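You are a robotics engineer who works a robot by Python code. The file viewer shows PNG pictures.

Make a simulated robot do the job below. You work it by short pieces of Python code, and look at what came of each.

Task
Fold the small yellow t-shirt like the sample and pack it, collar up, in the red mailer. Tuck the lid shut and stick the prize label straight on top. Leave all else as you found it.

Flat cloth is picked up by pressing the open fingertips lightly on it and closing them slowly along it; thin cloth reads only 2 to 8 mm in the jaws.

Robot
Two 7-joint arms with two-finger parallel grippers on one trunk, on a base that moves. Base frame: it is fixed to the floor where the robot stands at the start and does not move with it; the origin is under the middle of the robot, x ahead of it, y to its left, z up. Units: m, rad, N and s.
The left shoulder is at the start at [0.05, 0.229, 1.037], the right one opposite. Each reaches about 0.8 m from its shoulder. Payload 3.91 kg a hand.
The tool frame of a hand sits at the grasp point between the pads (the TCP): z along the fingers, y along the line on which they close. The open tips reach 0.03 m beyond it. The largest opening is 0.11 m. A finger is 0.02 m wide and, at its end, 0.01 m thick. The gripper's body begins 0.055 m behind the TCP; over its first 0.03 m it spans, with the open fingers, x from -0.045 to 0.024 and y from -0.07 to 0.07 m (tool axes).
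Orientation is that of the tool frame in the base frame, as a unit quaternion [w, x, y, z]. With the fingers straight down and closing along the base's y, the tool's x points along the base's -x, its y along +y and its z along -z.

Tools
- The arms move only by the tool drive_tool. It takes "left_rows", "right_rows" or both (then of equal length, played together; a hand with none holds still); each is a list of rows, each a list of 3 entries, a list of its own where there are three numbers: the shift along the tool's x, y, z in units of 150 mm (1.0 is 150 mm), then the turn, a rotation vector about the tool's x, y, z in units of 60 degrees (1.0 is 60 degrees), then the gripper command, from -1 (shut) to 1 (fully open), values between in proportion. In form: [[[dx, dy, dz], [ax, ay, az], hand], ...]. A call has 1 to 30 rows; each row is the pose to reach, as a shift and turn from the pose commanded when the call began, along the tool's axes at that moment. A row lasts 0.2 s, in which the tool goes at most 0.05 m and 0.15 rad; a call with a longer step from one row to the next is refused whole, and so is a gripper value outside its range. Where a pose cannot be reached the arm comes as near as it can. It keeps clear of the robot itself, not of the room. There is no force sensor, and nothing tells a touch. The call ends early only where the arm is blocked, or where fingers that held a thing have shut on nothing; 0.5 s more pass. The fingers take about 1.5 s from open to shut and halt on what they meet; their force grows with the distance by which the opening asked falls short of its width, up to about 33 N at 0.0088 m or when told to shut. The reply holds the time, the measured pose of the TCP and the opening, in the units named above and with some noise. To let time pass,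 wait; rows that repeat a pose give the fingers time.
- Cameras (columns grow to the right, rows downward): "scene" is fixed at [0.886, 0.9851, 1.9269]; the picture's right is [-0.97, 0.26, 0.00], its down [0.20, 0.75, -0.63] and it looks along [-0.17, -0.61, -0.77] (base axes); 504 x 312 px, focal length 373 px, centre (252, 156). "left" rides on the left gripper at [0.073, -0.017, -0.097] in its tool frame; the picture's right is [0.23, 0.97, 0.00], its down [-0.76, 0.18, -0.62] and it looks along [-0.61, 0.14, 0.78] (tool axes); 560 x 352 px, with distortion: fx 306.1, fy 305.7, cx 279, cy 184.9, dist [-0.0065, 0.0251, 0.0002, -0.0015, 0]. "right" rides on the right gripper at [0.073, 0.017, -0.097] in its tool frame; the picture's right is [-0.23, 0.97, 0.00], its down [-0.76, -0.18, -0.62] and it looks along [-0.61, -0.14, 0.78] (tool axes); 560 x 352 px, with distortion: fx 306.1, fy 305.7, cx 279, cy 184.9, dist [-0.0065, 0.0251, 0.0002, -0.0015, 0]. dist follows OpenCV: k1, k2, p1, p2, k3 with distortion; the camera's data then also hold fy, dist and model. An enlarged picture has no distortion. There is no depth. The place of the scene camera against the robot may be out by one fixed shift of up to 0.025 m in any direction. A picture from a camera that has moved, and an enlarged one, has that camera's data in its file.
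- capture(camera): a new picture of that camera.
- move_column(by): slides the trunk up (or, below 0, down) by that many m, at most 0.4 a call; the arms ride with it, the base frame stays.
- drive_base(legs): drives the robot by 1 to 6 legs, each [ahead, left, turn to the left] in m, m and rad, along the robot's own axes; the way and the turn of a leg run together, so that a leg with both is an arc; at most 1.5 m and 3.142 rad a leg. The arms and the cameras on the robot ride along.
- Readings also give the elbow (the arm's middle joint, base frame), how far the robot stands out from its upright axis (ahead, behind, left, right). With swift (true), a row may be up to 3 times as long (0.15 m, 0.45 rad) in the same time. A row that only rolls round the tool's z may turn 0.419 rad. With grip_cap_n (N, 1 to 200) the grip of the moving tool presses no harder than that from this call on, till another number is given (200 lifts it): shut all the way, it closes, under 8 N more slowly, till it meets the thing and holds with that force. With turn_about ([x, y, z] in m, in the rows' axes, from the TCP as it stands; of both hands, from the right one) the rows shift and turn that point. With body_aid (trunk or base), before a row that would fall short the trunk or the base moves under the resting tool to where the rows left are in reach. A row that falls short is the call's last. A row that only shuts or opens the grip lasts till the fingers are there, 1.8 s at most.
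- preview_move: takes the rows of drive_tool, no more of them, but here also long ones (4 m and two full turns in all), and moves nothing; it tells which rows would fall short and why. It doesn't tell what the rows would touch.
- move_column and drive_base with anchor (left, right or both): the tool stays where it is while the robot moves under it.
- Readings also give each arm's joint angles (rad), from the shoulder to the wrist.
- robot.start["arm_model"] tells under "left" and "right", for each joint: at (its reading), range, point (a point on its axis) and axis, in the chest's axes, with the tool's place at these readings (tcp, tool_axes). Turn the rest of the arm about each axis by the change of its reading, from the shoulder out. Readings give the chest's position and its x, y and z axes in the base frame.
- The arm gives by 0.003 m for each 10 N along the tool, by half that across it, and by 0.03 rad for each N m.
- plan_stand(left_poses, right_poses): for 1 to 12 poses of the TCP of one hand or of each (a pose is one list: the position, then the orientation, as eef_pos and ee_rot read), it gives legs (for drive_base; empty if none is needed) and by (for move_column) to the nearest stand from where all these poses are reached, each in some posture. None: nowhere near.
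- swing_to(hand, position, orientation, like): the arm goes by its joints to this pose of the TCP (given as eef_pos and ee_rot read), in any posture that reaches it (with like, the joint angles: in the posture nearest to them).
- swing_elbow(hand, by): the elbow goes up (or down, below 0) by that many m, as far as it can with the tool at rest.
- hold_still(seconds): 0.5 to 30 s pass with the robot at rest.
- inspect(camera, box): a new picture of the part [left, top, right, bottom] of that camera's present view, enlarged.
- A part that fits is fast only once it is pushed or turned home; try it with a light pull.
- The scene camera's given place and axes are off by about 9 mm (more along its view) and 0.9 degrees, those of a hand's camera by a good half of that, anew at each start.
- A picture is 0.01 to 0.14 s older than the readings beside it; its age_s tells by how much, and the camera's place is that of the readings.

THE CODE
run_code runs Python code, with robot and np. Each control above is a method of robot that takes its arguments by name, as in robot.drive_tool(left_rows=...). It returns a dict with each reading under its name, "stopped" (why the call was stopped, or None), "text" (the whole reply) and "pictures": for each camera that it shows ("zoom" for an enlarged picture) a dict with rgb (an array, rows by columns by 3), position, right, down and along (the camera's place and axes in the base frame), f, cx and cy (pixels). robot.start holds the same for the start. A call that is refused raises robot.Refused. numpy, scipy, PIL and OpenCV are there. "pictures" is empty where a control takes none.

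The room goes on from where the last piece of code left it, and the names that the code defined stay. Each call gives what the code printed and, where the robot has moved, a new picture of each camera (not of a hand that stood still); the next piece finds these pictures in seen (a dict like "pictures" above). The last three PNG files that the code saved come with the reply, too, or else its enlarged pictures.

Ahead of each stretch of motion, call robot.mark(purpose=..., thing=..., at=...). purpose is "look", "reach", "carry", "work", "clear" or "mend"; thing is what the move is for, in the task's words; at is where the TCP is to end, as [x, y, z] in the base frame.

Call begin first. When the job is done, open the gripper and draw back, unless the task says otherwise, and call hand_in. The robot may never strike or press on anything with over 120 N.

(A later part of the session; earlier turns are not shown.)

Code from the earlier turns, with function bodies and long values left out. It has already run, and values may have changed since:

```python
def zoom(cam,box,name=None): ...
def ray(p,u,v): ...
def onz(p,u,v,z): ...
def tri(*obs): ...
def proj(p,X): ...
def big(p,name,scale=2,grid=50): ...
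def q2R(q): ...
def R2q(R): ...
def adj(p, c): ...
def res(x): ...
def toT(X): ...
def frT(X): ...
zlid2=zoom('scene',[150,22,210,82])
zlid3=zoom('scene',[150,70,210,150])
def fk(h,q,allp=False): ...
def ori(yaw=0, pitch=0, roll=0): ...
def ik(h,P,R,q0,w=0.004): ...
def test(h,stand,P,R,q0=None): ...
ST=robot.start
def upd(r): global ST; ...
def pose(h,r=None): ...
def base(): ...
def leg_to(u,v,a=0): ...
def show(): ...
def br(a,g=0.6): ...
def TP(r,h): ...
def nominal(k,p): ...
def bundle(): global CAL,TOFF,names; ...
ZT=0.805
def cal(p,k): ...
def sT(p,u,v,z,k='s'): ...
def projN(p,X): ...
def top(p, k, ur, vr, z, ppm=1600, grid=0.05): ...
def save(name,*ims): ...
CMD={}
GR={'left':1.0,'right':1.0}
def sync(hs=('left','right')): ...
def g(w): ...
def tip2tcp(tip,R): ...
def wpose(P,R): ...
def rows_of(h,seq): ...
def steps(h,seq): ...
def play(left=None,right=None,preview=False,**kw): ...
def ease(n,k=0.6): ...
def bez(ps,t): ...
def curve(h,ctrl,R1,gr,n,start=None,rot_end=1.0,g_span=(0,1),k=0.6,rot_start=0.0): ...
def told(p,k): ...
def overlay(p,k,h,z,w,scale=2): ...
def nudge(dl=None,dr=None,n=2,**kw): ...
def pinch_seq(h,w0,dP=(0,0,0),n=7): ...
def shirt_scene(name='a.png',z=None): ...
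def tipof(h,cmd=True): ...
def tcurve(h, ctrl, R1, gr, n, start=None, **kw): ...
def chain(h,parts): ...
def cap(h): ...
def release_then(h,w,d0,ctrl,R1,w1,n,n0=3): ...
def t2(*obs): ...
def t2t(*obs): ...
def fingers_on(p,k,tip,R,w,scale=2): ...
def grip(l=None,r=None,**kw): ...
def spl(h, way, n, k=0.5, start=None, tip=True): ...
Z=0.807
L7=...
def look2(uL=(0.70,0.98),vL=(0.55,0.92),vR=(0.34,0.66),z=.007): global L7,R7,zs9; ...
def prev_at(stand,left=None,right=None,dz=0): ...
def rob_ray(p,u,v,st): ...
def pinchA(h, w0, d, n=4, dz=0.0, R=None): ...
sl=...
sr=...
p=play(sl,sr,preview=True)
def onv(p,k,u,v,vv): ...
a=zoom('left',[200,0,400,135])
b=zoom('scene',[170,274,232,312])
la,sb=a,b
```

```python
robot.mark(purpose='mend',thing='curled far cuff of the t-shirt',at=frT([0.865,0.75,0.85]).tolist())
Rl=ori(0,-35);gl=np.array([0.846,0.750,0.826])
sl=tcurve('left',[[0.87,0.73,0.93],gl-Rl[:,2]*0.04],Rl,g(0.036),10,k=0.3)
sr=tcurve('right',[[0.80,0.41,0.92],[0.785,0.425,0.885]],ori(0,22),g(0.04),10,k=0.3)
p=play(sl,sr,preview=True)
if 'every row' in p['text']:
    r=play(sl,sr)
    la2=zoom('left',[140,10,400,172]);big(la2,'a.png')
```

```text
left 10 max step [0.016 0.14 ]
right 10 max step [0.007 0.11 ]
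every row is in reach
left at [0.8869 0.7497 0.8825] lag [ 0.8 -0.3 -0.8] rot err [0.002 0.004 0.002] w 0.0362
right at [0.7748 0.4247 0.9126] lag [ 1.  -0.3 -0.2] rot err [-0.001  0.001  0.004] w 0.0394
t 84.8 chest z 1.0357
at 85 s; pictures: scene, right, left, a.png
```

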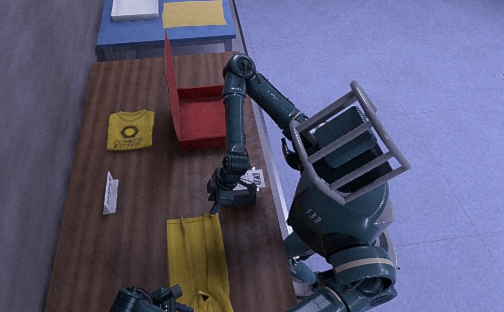

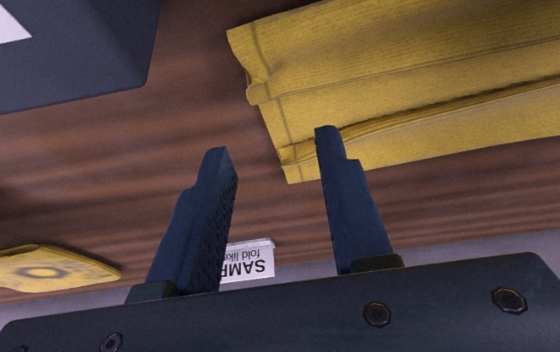

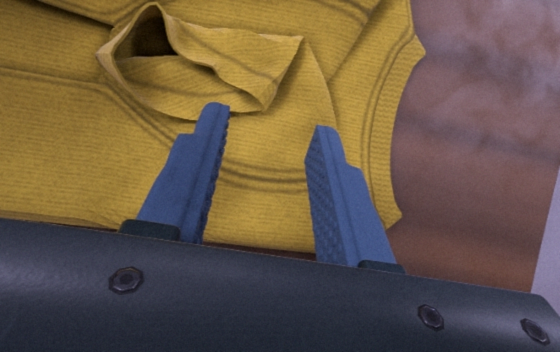

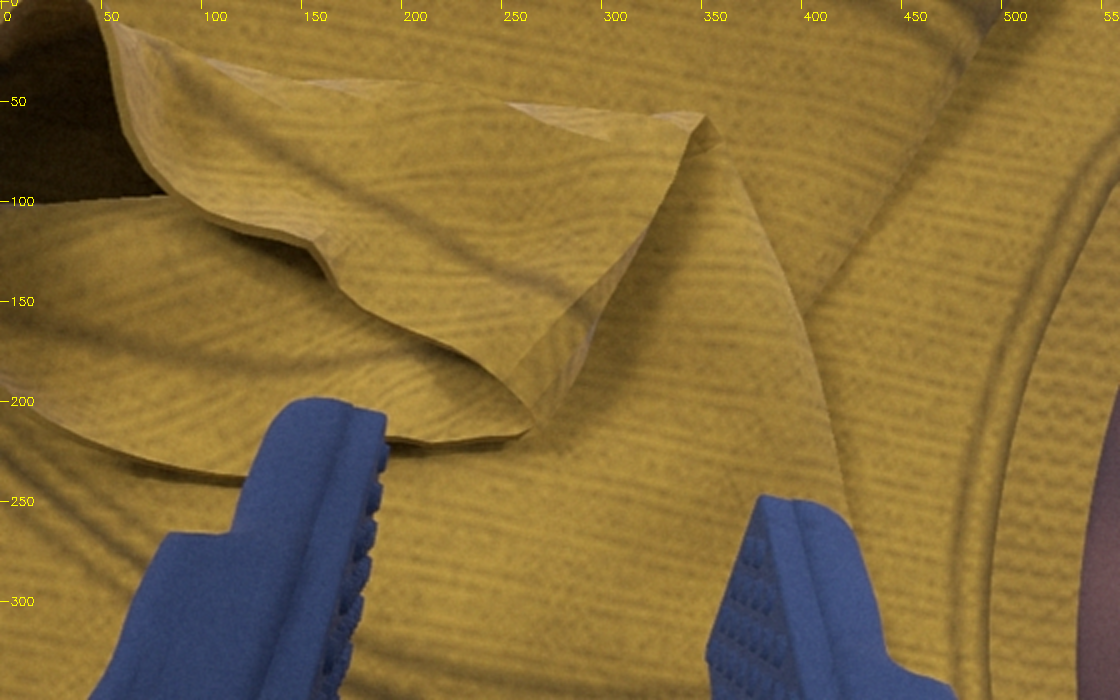

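```python
for n,(u1,v1,u2,v2) in dict(tip=(229,312,268,214),fold=(358,312,353,57),mid=(241,225,157,121),edge=(268,311,297,162)).items():
    print(n,*t2t((la,'l',u1,v1),(la2,'l',u2,v2)))
L9=seen['left']
print('seam end',t2t((L7,'l',241,184),(L9,'l',335,176)))
gl=np.array([0.838,0.748,0.828])
save('a.png',fingers_on(la2,'l',gl,Rl,0.036)[:,200:1000]);big(L7,'b.png')
```

```text
tip [0.8524 0.748  0.8276] [0.001, 0.001]
fold [0.8099 0.7616 0.8261] [0.0007, 0.0007]
mid [0.8381 0.7182 0.8325] [0.0008, 0.0008]
edge [0.8389 0.7522 0.8273] [0.0002, 0.0002]
seam end (array([0.8849, 0.769 , 0.8871]), [0.0046, 0.0046])
at 85 s; pictures: a.png, b.png
```

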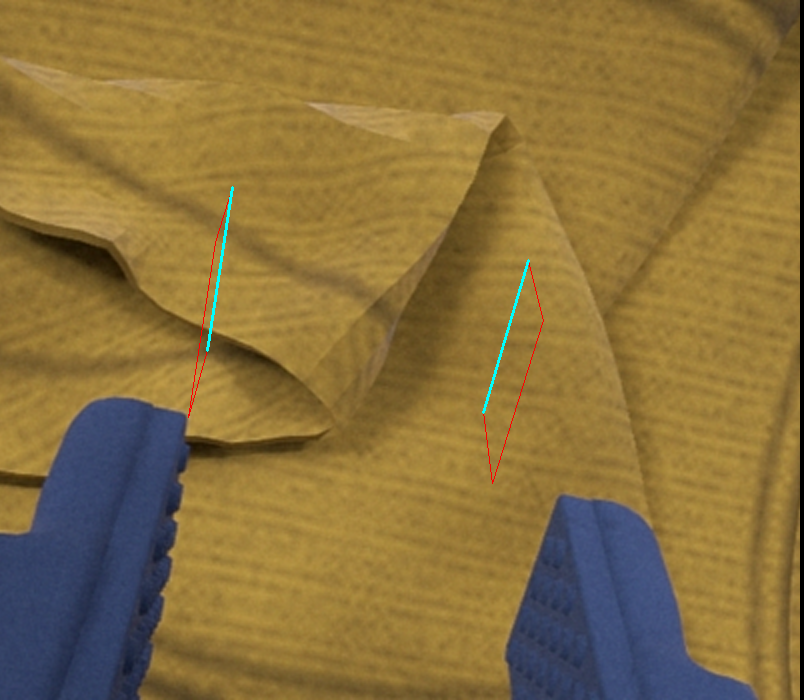

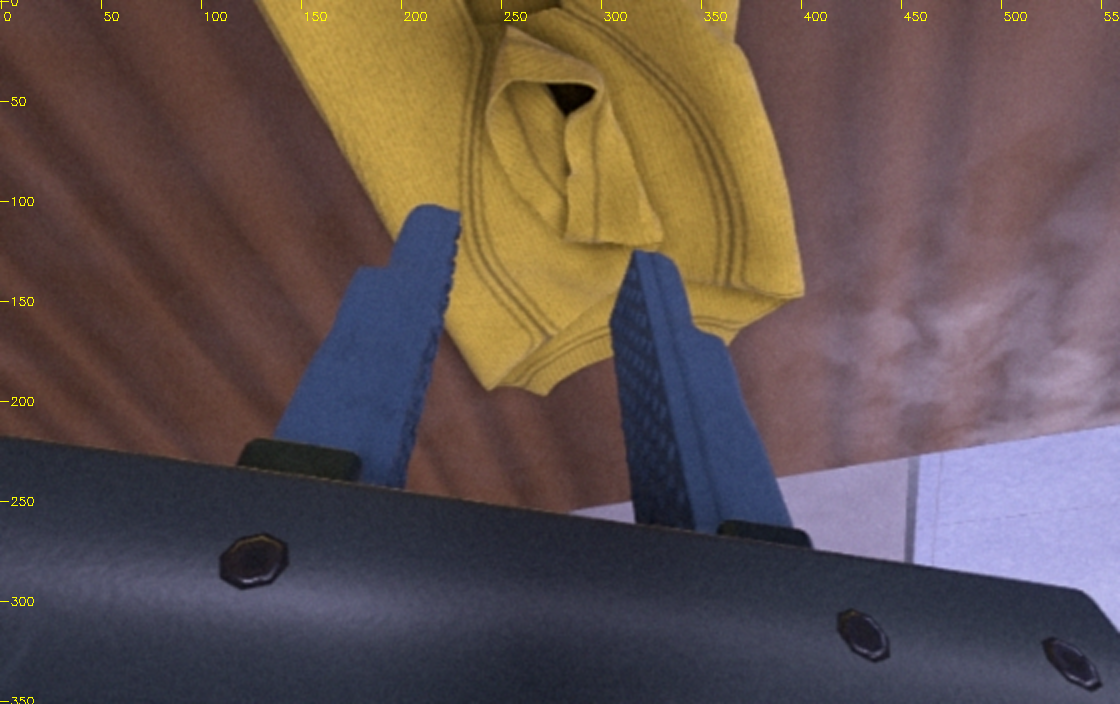

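```python
gl=np.array([0.838,0.7435,0.8245])
r=play(tcurve('left',[gl],Rl,g(0.03),5,k=0.8))
a=zoom('left',[150,50,390,200])
r=play(pinchA('left',ST['left_width'],[0,0.85,0],4))
b=zoom('left',[150,50,390,200])
save('a.png',a['rgb'],b['rgb'])
```

```text
left at [0.8557 0.7427 0.8489] lag [ 0.5 -0.8 -0.2] rot err [ 0.004 -0.     0.001] w 0.0299
t 86.2 chest z 1.0363
left at [0.8554 0.7538 0.8489] lag [ 0.2 -0.7 -0.2] rot err [ 0.001 -0.     0.003] w 0.002
t 87.7 chest z 1.0363
at 88 s; pictures: scene, left, a.png
```

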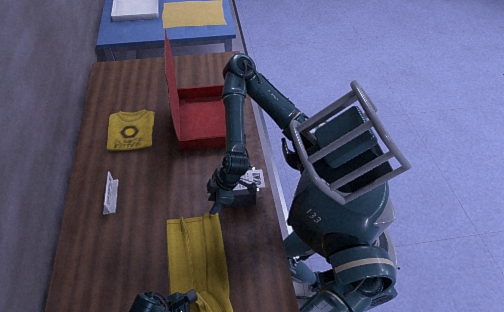

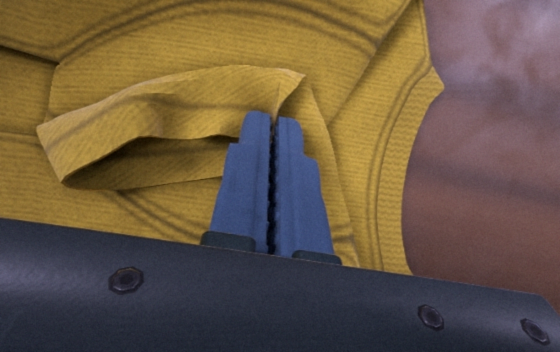

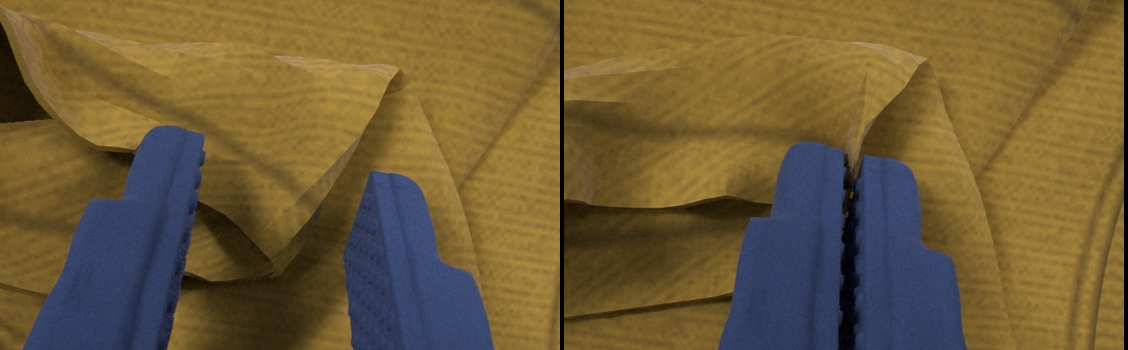

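```python
sl=spl('left',[([0.832,0.753,0.845],ori(0,-15),-1),([0.815,0.750,0.850],ori(0,9),-1),([0.797,0.748,0.836],ori(0,32),-1)],10,k=0.3)
p=play(sl,preview=True)
if 'every row' in p['text']:
    r=play(sl)
    a=zoom('left',[100,20,420,220]);b=zoom('scene',[160,250,260,312]);save('a.png',a['rgb'],b['rgb'])
```

```text
left 10 max step [0.011 0.146]
every row is in reach
left at [0.7814 0.7475 0.8617] lag [ 0.3 -0.5  0.3] rot err [-0.002 -0.002 -0.001] w 0.002
t 90.2 chest z 1.0362
at 90 s; pictures: scene, left, a.png
```

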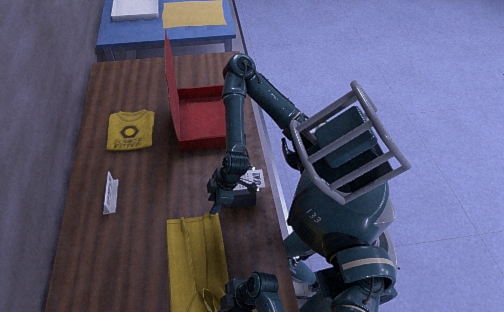

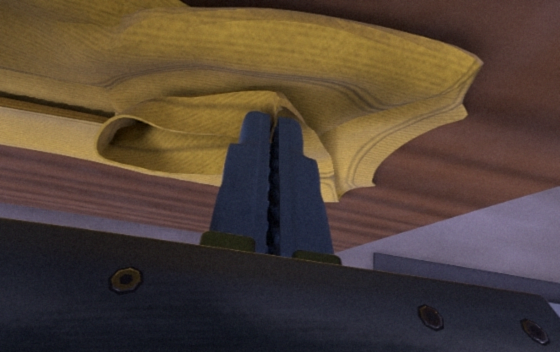

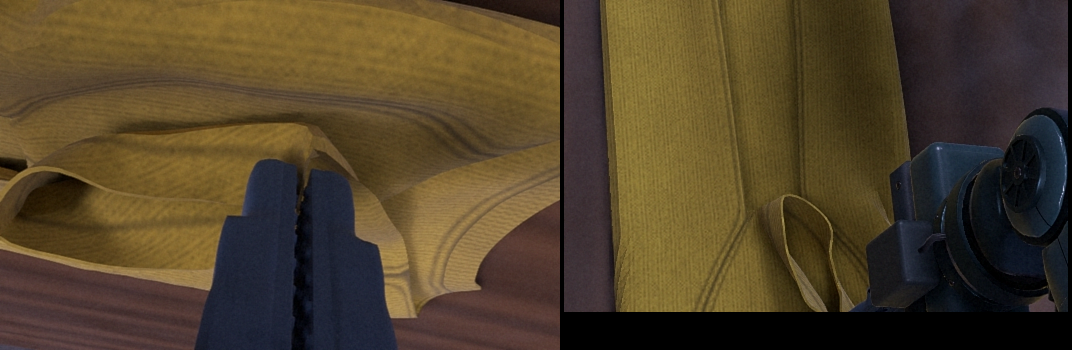

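```python
sl=tcurve('left',[[0.781,0.746,0.834]],ori(0,28),-1,3,k=0.3)
sl+=spl('left',[([0.776,0.746,0.836],ori(0,26),g(0.022)),([0.766,0.745,0.852],ori(0,20),g(0.03)),([0.77,0.735,0.90],ori(0,8),g(0.034)),([0.80,0.70,0.95],ori(0,-8),g(0.038))],8,start=sl[-1],k=0.2)
p=play(sl,preview=True)
if 'every row' in p['text']:
    r=play(sl)
    a=zoom('left',[100,0,420,200]);b=zoom('scene',[160,250,260,312]);save('a.png',a['rgb'],b['rgb'])
    L7=cap('left');save('b.png',top(L7,'l',(0.72,0.98),(0.58,0.9),ZT+0.012,2200))
```

```text
left 11 max step [0.035 0.136]
every row is in reach
left at [0.8044 0.6999 0.9796] lag [ 0.3 -0.1 -0.1] rot err [ 0.002  0.001 -0.004] w 0.0383
t 93.0 chest z 1.036
at 93 s; pictures: scene, left, a.png, b.png
```

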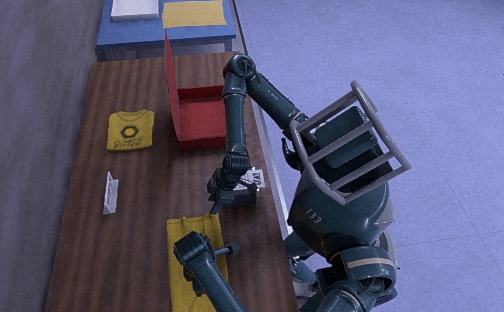

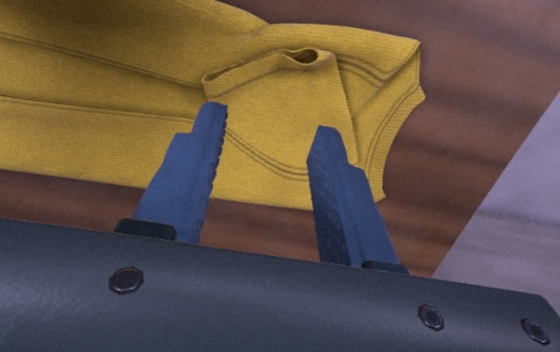

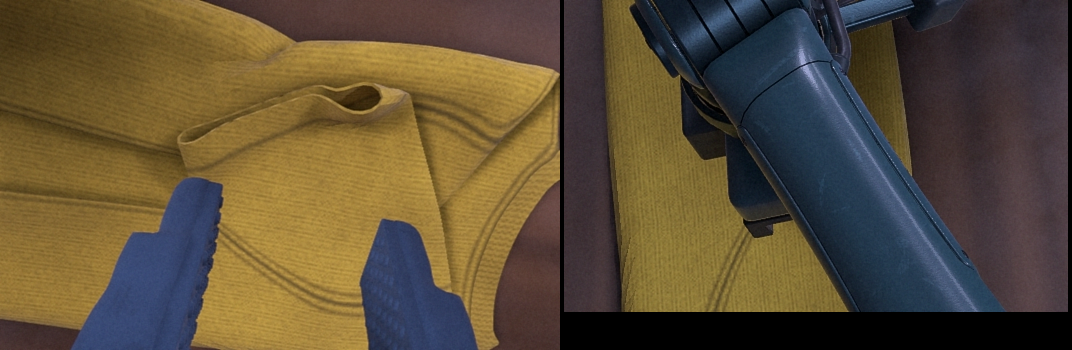

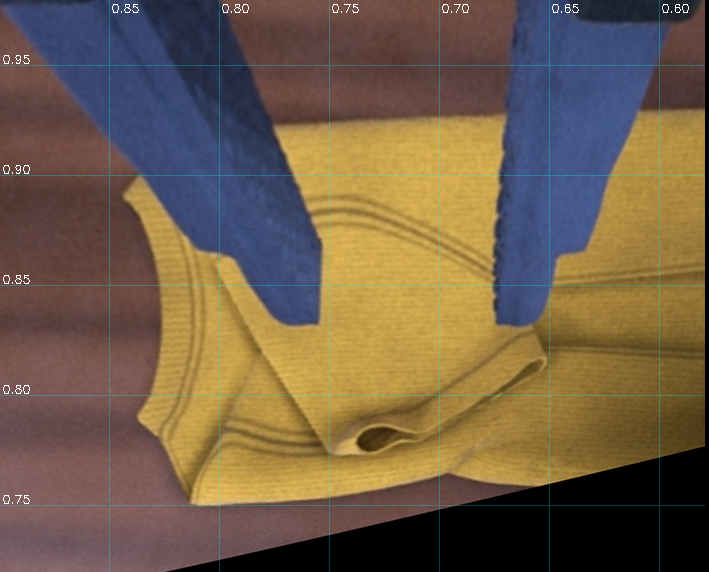

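```python
robot.mark(purpose='reach',thing='hem corners of the t-shirt',at=frT([0.923,0.431,0.84]).tolist())
sl=spl('left',[([0.855,0.63,0.95],ori(45,-4),g(.04)),([0.90,0.55,0.93],ori(90,0),g(.04)),([0.925,0.475,0.895],ori(135,0),g(.04)),([0.924,0.432,0.85],ori(180,0),g(.04))],23,k=0.1)
sr=tcurve('right',[[0.779,0.430,0.85]],ori(0,3),g(0.04),8)
sr+=[sr[-1]]*15
p=play(sl,sr,preview=True)
if 'every row' in p['text']:
    r=play(sl,sr);show()
    L7=cap('left');R7=cap('right')
    save('b.png',top(L7,'l',(0.78,0.98),(0.33,0.55),ZT+0.008,2600),top(R7,'r',(0.72,0.92),(0.33,0.55),ZT+0.008,2600))
```

```text
left 23 max step [0.018 0.145]
right 23 max step [0.006 0.055]
every row is in reach
left at [0.9246 0.432  0.8795] lag [ 0.6 -0.  -0.5] rot err [ 0.    -0.004 -0.002] w 0.0412
right at [0.7781 0.4299 0.8799] lag [ 0.7 -0.1 -0.1] rot err [-0.001  0.    -0.   ] w 0.0394
t 98.1 chest z 1.0356
left [0.9246 0.432  0.8795] z-axis [ 0.004  0.    -1.   ] y-axis [-0.002 -1.    -0.   ] w 0.0412 q [ 1.85 -0.34 -2.05  0.72 -0.97  1.41  0.94]
right [0.7781 0.4299 0.8799] z-axis [ 0.052 -0.001 -0.999] y-axis [ 0.     1.    -0.001] w 0.0394 q [ 2.15  0.61 -2.09  2.13 -1.3   1.2  -1.79]
base [0.4043 0.5503 0.0011] chest z 1.0356 t 98.1
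at 98 s; pictures: scene, right, left, b.png
```

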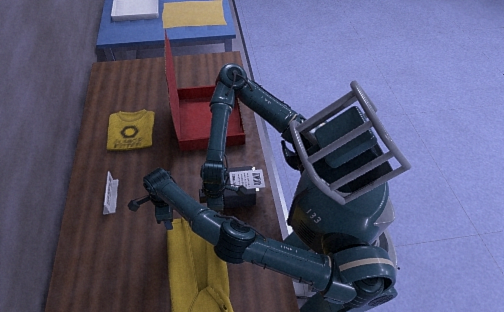

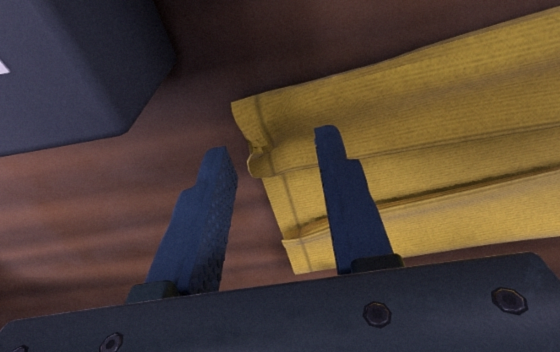

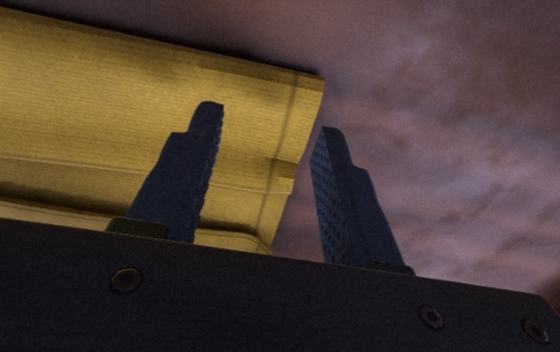

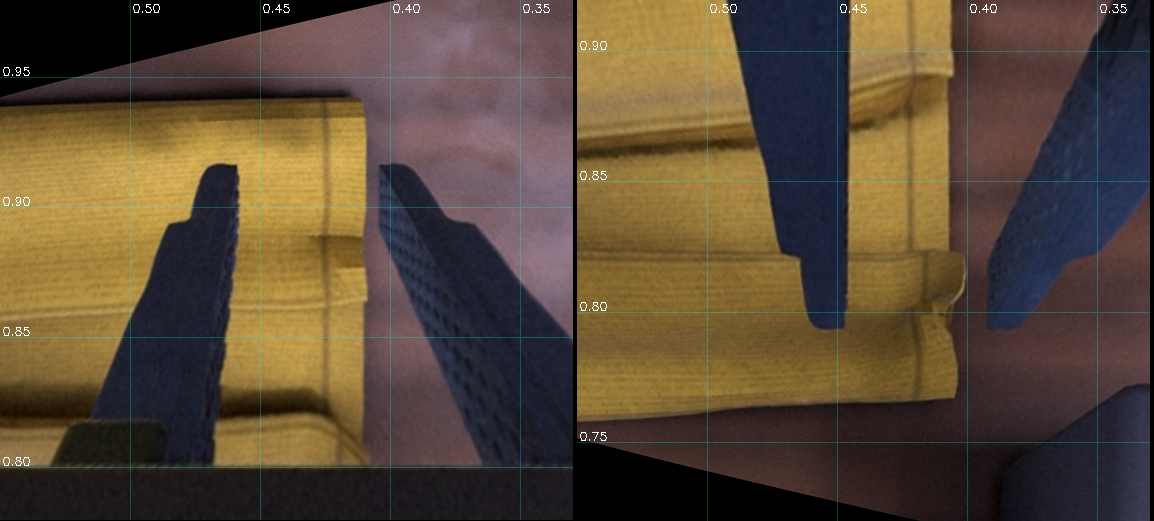

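```python
sl=tcurve('left',[[0.923,0.437,0.82],[0.923,0.437,0.807]],ori(180,0),GR['left'],5,k=0.9)
sr=tcurve('right',[[0.780,0.434,0.82],[0.780,0.434,0.802]],ori(0,2),GR['right'],5,k=0.9)
r=play(sl,sr)
a=zoom('left',[150,50,390,200]);b=zoom('right',[160,70,400,220])
save('a.png',br(a['rgb'],.8),br(b['rgb'],.8))
```

```text
left at [0.9232 0.4368 0.8408] lag [ 0.2 -0.2  3.8] rot err [-0.004 -0.006 -0.   ] w 0.0377
right at [0.7791 0.4343 0.8351] lag [0.2 0.3 3.1] rot err [ 0.004 -0.003  0.   ] w 0.0391
t 99.7 chest z 1.0357
at 100 s; pictures: scene, right, left, a.png
```

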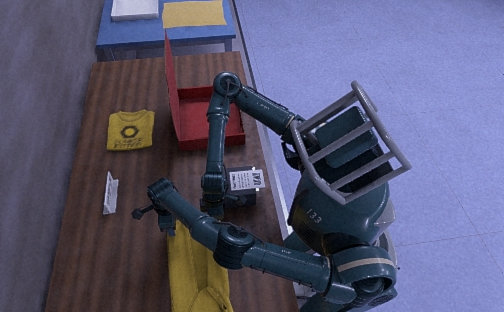

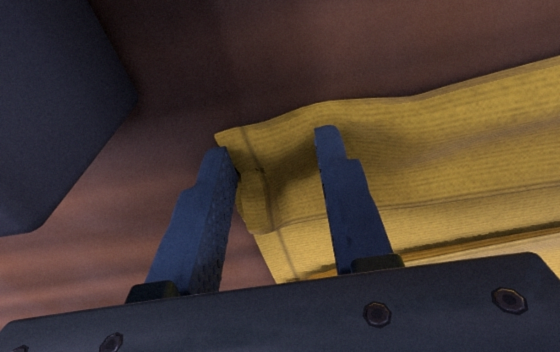

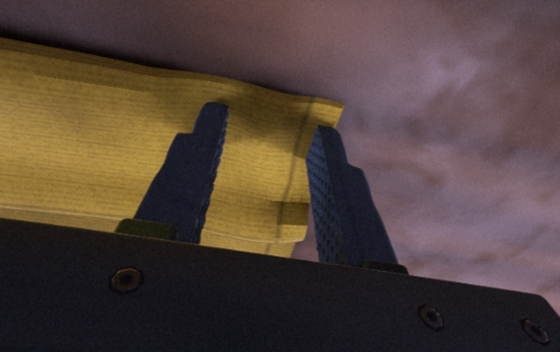

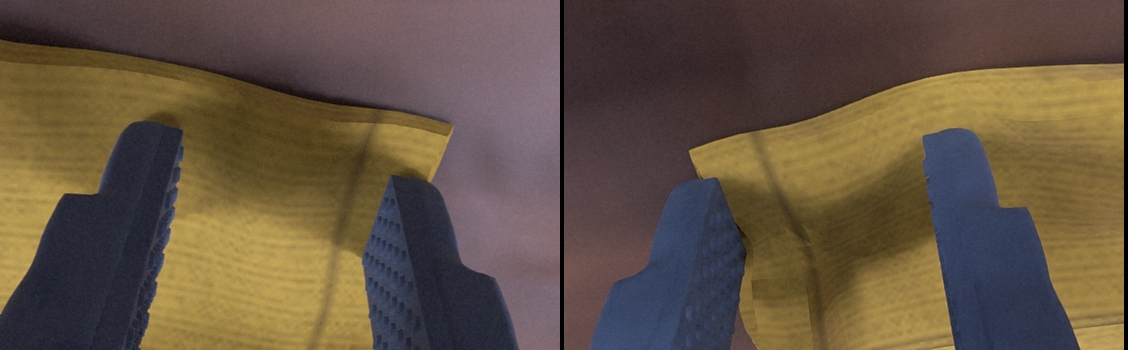

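```python
r=play(pinchA('left',ST['left_width'],[0,0.85,0],5,dz=0.0005),pinchA('right',ST['right_width'],[0,0.85,0],5))
a=zoom('left',[150,50,390,200]);b=zoom('right',[160,70,400,220])
save('a.png',br(a['rgb'],.8),br(b['rgb'],.8))
```

```text
left at [0.9225 0.449  0.8409] lag [-0.5 -2.3  3.4] rot err [-0.004 -0.006 -0.002] w 0.0064
right at [0.7794 0.4478 0.8355] lag [ 0.4 -1.1  3.5] rot err [-0.002 -0.005 -0.002] w 0.0064
t 101.3 chest z 1.0353
at 101 s; pictures: scene, right, left, a.png
```

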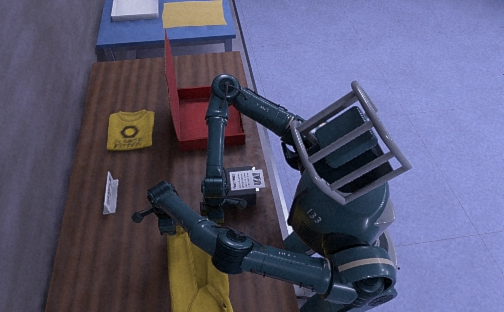

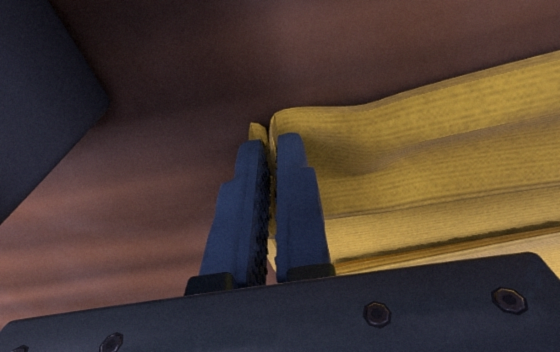

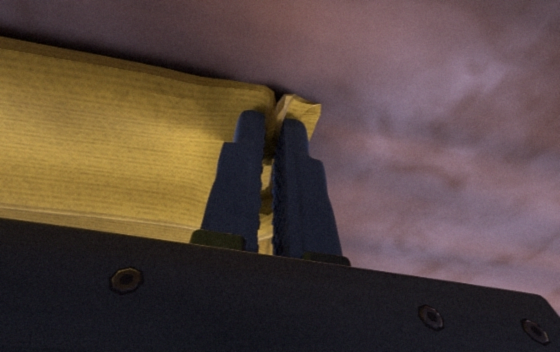

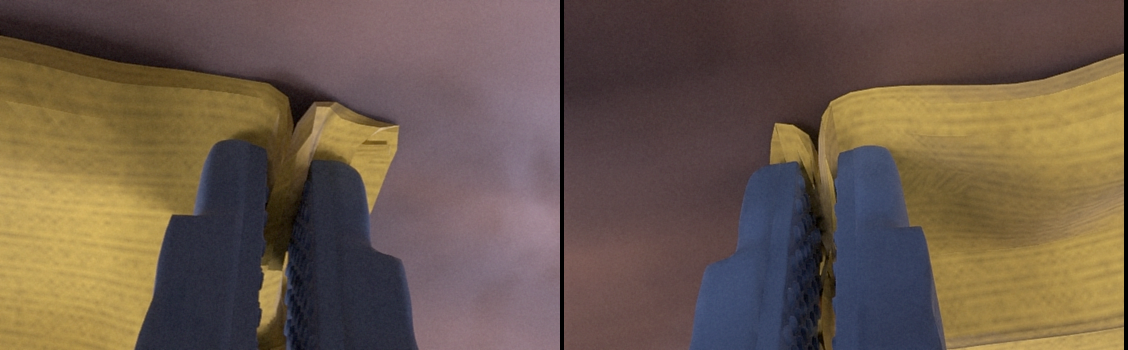

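```python
robot.mark(purpose='work',thing='fold the t-shirt in half, hem to shoulders',at=frT([0.908,0.772,0.875]).tolist())
W=((0.475,0.04,0),(0.53,0.10,0),(0.605,0.135,-2),(0.69,0.12,-6),(0.758,0.058,-10))
sl=spl('left',[([0.923-0.043*(v-0.45),v+0.002,Z+h+0.004],ori(180,0,ro),-1) for v,h,ro in W],20,k=0.5)
sr=spl('right',[([0.780-0.043*(v-0.45),v-0.003,Z+h-0.002],ori(0,3,ro),-1) for v,h,ro in W],20,k=0.5)
p=play(sl,sr,preview=True)
if 'every row' in p['text']:
    r=play(sl,sr);look2(uL=(0.72,1.0),vL=(0.58,0.9),vR=(0.58,0.9),z=0.015)
```

```text
left 20 max step [0.028 0.021]
right 20 max step [0.028 0.021]
right hand would fall short: row 18, 19, 20 (row 18: joint 2 at its end (1 is at the shoulder); short by 0.004 m and 0.0 rad; no clear posture reaches the last pose from here; it does with the base 0.071 m ahead and 0.071 to the left and the trunk moved by 0.15; with body_aid the robot looks for a place from which the rows are in reach)
at 101 s; pictures: scene
```

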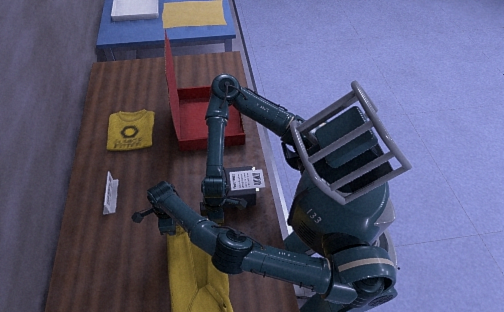

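```python
def LW(W): return [([0.923-0.043*(v-0.45),v+0.002,Z+h+0.004],ori(180,0,ro),-1) for v,h,ro in W]
def RW(W): return [([0.780-0.043*(v-0.45),v-0.003,Z+h-0.002],ori(0,3,ro),-1) for v,h,ro in W]
W1=((0.475,0.04,0),(0.522,0.095,0),(0.585,0.128,-2));W2=((0.725,0.105,-9),(0.758,0.058,-15))
t=prev_at((0.404,0.64),[(tip2tcp(a,b),b) for a,b,_ in LW(W2+((0.775,0.04,-18),))],[(tip2tcp(a,b),b) for a,b,_ in RW(W2+((0.775,0.04,-18),))])
if 'every row' in t:
    r=play(spl('left',LW(W1),10,k=0.5),spl('right',RW(W1),10,k=0.5))
    r=upd(robot.drive_base(legs=[leg_to(0.402,0.64)]));sync();print(base(),tipof('left'),tipof('right'))
    sl=spl('left',LW(W2),7,k=0.5);sr=spl('right',RW(W2),7,k=0.5)
    p=play(sl,sr,preview=True)
    if 'every row' in p['text']:
        r=play(sl,sr)
    look2(uL=(0.72,1.0),vL=(0.58,0.9),vR=(0.58,0.9),z=0.015)
```

```text
(0.404, 0.64) 0 every row is in reach
left at [0.9172 0.5876 0.9688] lag [-0.  -0.4 -0.2] rot err [-0.001 -0.002 -0.002] w 0.0064
right at [0.7721 0.5837 0.9627] lag [-0.6  0.7 -0.2] rot err [ 0.002 -0.006 -0.001] w 0.0046
t 103.8 chest z 1.0362
(np.float64(0.4040076703475314), np.float64(0.6439847298658259), -0.0039000000000000007) [0.9148 0.6763 0.9388] [0.7718 0.6719 0.9328]
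left 7 max step [0.02  0.042]
right 7 max step [0.02  0.043]
every row is in reach
left at [0.9098 0.7675 0.8974] lag [ 0.1 -0.3 -0.6] rot err [ 0.003  0.003 -0.005] w 0.0064
right at [0.7653 0.7631 0.8915] lag [ 0.1  0.3 -0.4] rot err [-0.002 -0.004 -0.003] w 0.0043
t 107.5 chest z 1.0366
at 108 s; pictures: scene, right, left, a.png, b.png
```

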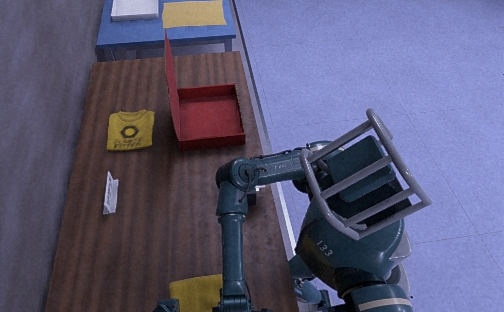

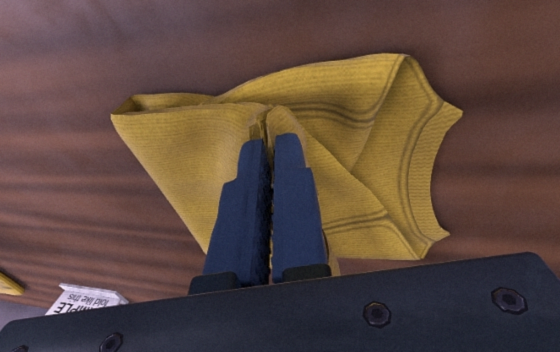

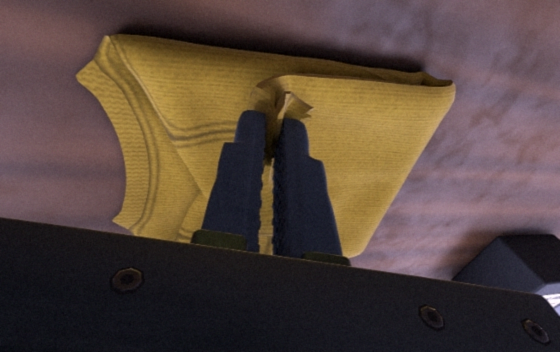

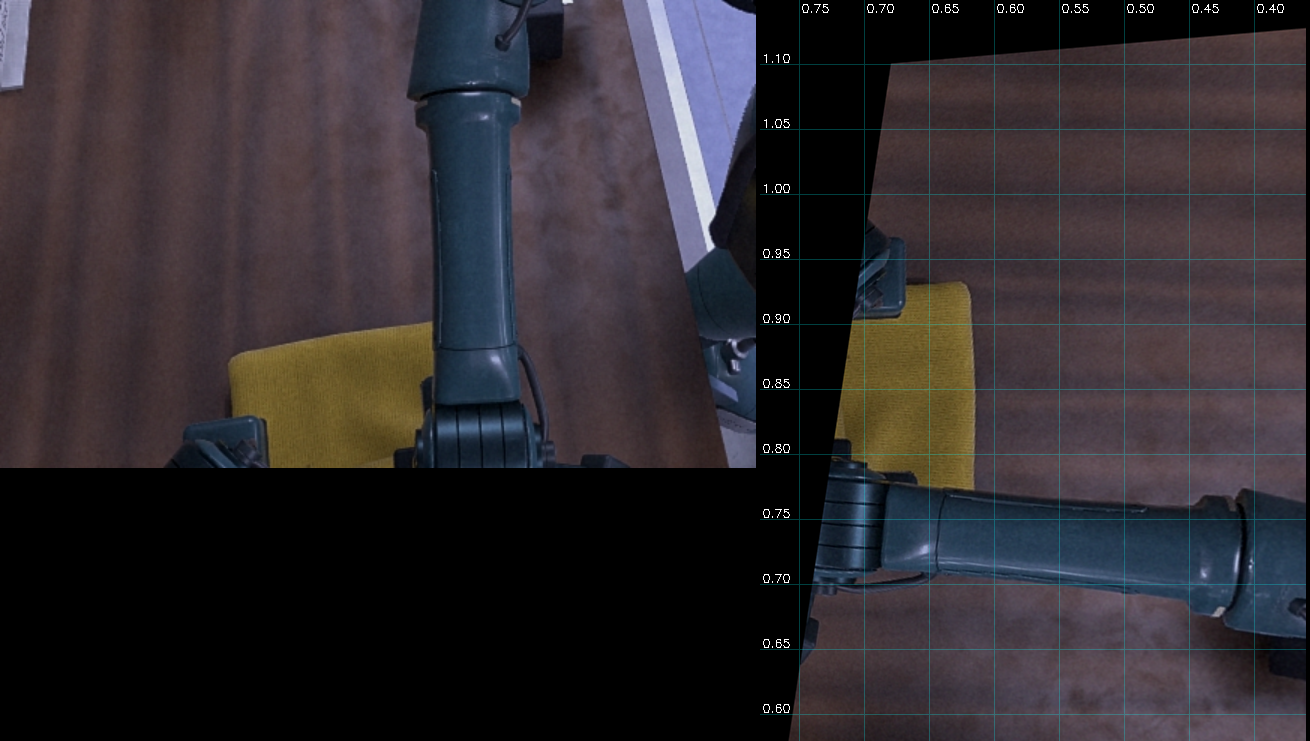

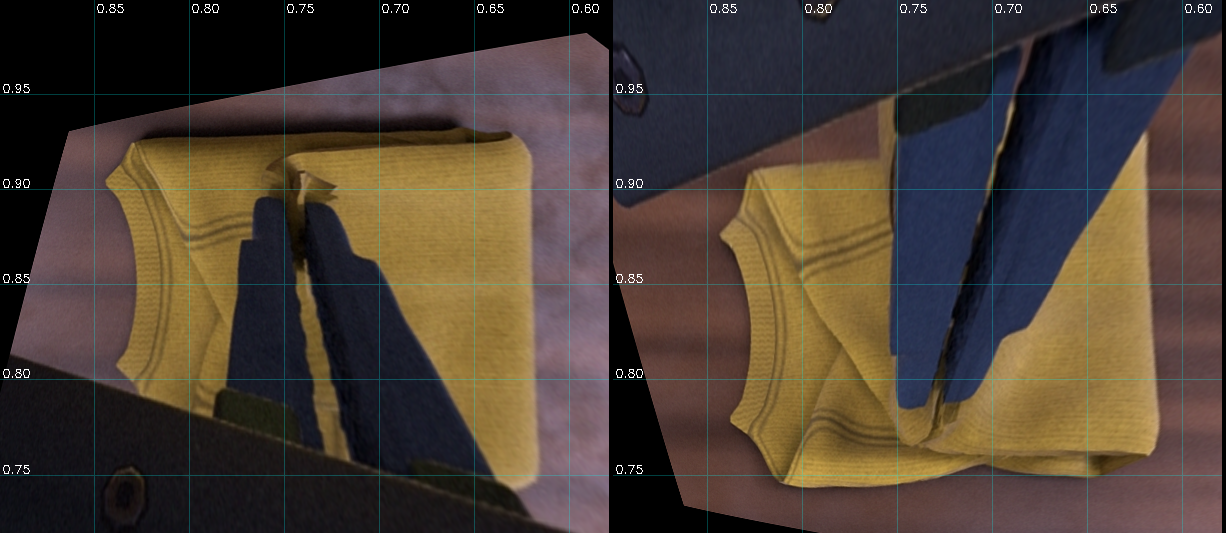

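```python
show();print(CMD['left'][0],CMD['right'][0],GR,tipof('left',False),tipof('right',False))
a=zoom('left',[60,20,470,276]);b=zoom('right',[90,30,480,274])
big(dict(rgb=br(a['rgb'],.85)),'a.png',2,0);big(dict(rgb=br(b['rgb'],.85)),'b.png',2,0)
```

```text
left [0.9098 0.7675 0.8974] z-axis [-0.004 -0.256 -0.967] y-axis [-0.004 -0.967  0.256] w 0.0064 q [ 1.98  0.58 -2.03  1.56 -1.04  1.18  0.8 ]
right [0.7653 0.7631 0.8915] z-axis [ 0.055 -0.261 -0.964] y-axis [ 0.004  0.965 -0.261] w 0.0043 q [ 2.07 -0.32 -1.93  1.36 -1.04  1.48 -1.65]
base [ 0.404   0.6444 -0.0039] chest z 1.0366 t 107.5
[0.9098 0.7678 0.898 ] [0.7652 0.7628 0.8919] {'left': -1.0, 'right': -1.0} [0.9097 0.7598 0.8684] [0.7669 0.7553 0.8626]
at 108 s; pictures: a.png, b.png
```

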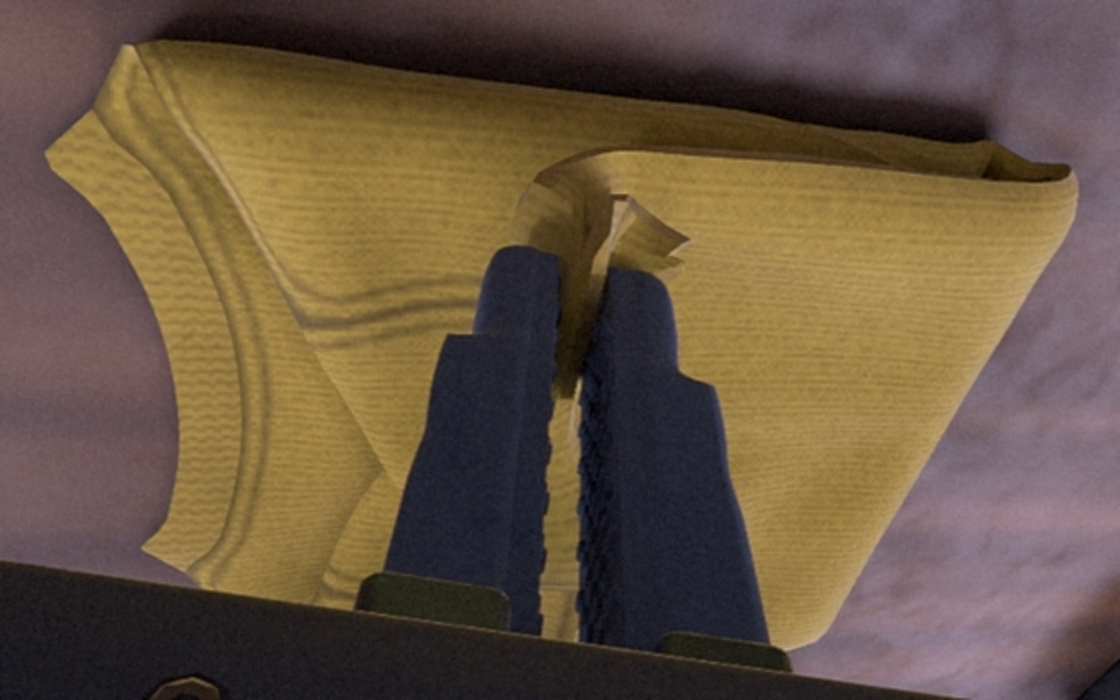

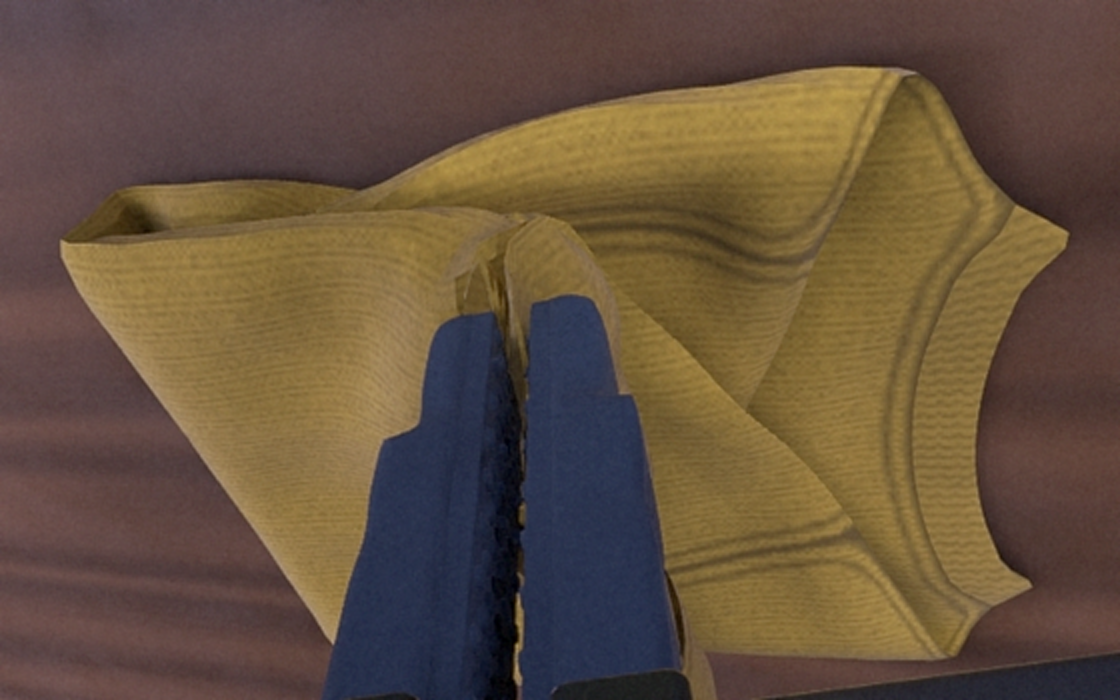

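```python
def LW2(W): return [([0.923-0.043*(v-0.45),v+0.002,Z+h+0.004],ori(180,0,ro),gg) for v,h,ro,gg in W]
def RW2(W): return [([0.780-0.043*(v-0.45),v-0.003,Z+h-0.002],ori(0,3,ro),gg) for v,h,ro,gg in W]
A=((0.764,0.031,-22,-1),)
B=((0.770,0.031,-20,g(0.018)),(0.792,0.030,-13,g(0.024)),(0.815,0.036,-6,g(0.03)),(0.812,0.075,0,g(0.036)),(0.765,0.12,0,g(0.042)))
sl=spl('left',LW2(A),3);sr=spl('right',RW2(A),3)
sl2=spl('left',LW2(B),11,start=sl[-1],k=0.2);sr2=spl('right',RW2(B),11,start=sr[-1],k=0.2)
p=play(sl+sl2,sr+sr2,preview=True)
if 'every row' in p['text']:
    r=play(sl,sr)
    robot.mark(purpose='clear',thing='hem of the t-shirt',at=frT([0.91,0.767,0.96]).tolist())
    r=play(sl2,sr2)
    look2(uL=(0.72,1.0),vL=(0.58,0.9),vR=(0.58,0.9),z=0.02)
```

```text
left 14 max step [0.031 0.062]
right 14 max step [0.031 0.062]
every row is in reach
left at [0.9092 0.7775 0.8698] lag [-0.3  0.2 -0. ] rot err [ 0.003 -0.004 -0.003] w 0.0064
right at [0.7647 0.772  0.8642] lag [-0.2 -0.2  0.4] rot err [ 0.004  0.002 -0.   ] w 0.0043
t 108.8 chest z 1.0364
left at [0.9096 0.767  0.9607] lag [ 0.1  0.  -0.3] rot err [ 0.002 -0.002 -0.   ] w 0.0423
right at [0.764  0.7622 0.9549] lag [-0.9  0.2 -0.1] rot err [0.001 0.002 0.002] w 0.0423
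t 111.4 chest z 1.0367
at 111 s; pictures: scene, right, left, a.png, b.png
```

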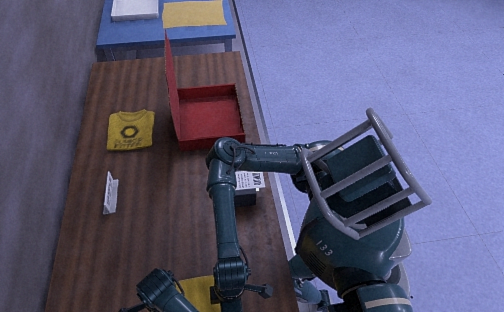

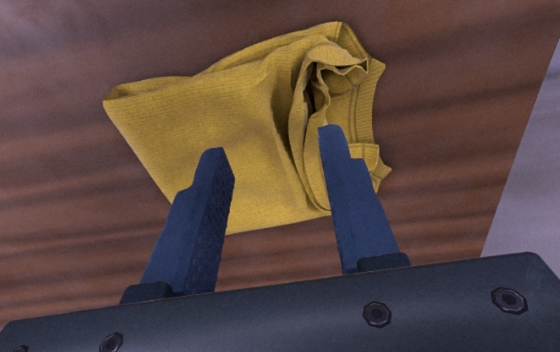

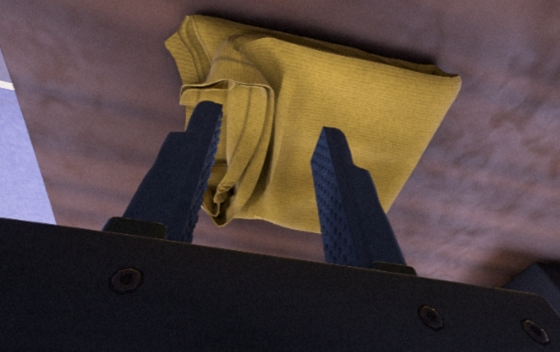

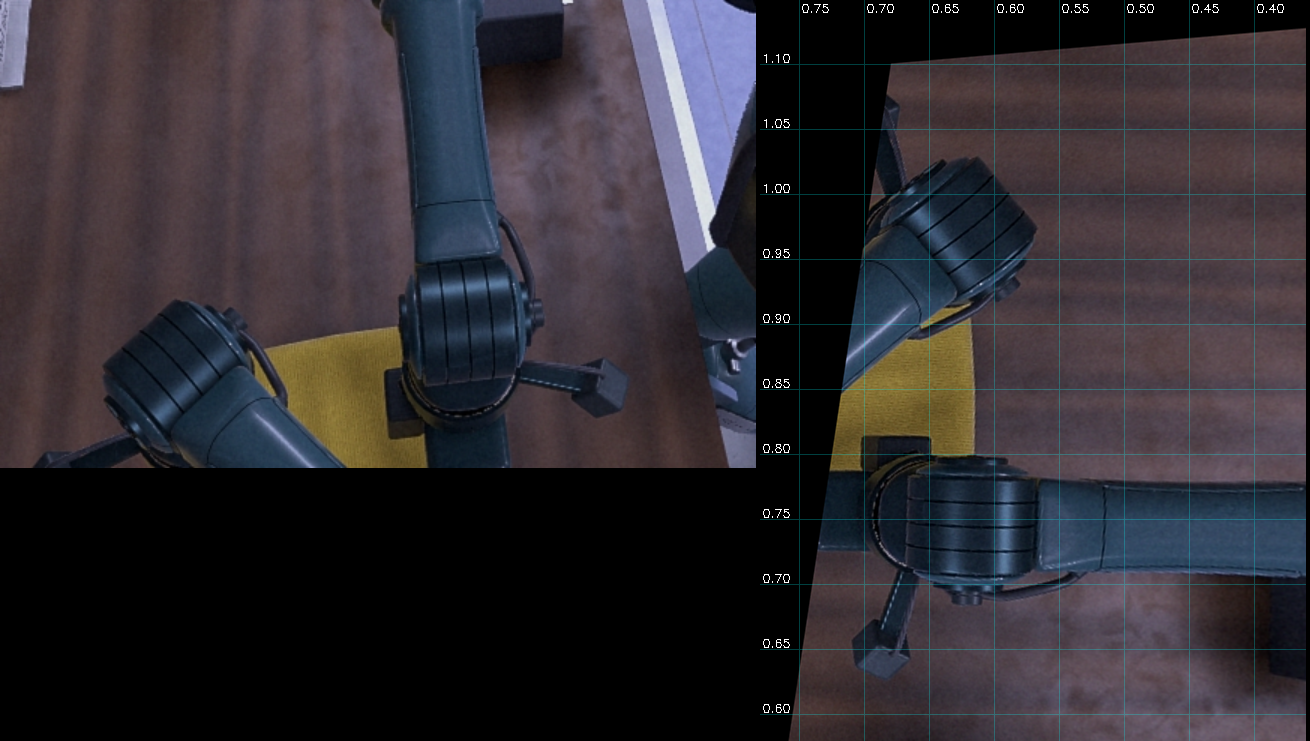

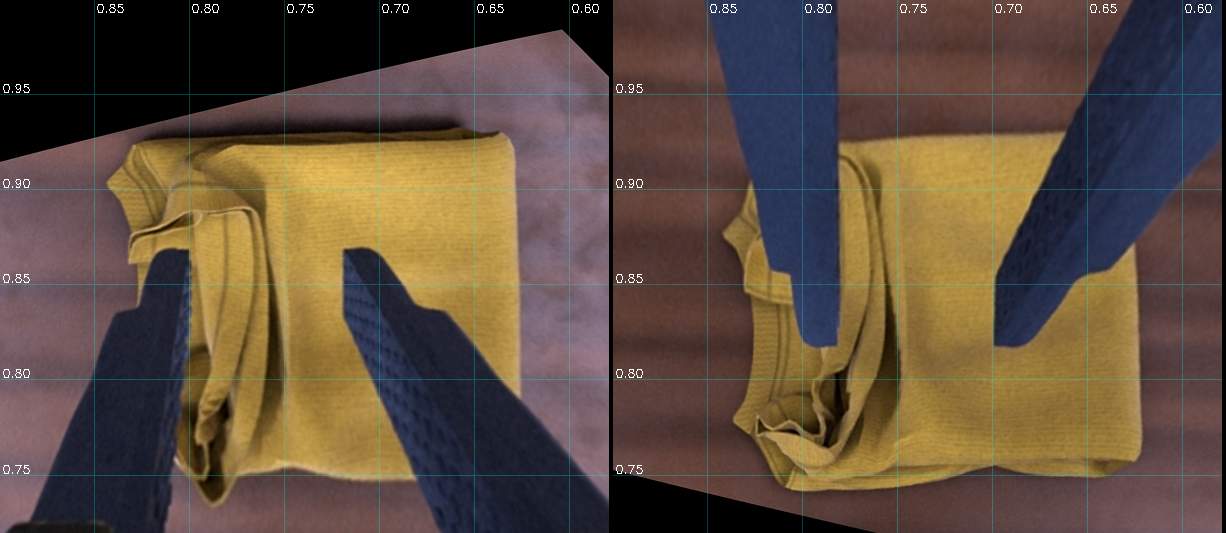

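```python
ha=zoom('left',[130,5,350,240]);hb=zoom('right',[230,10,420,225])
big(dict(rgb=br(ha['rgb'],.85)),'a.png',2,50);big(dict(rgb=br(hb['rgb'],.85)),'b.png',2,50)
```

```text
at 111 s; pictures: a.png, b.png
```

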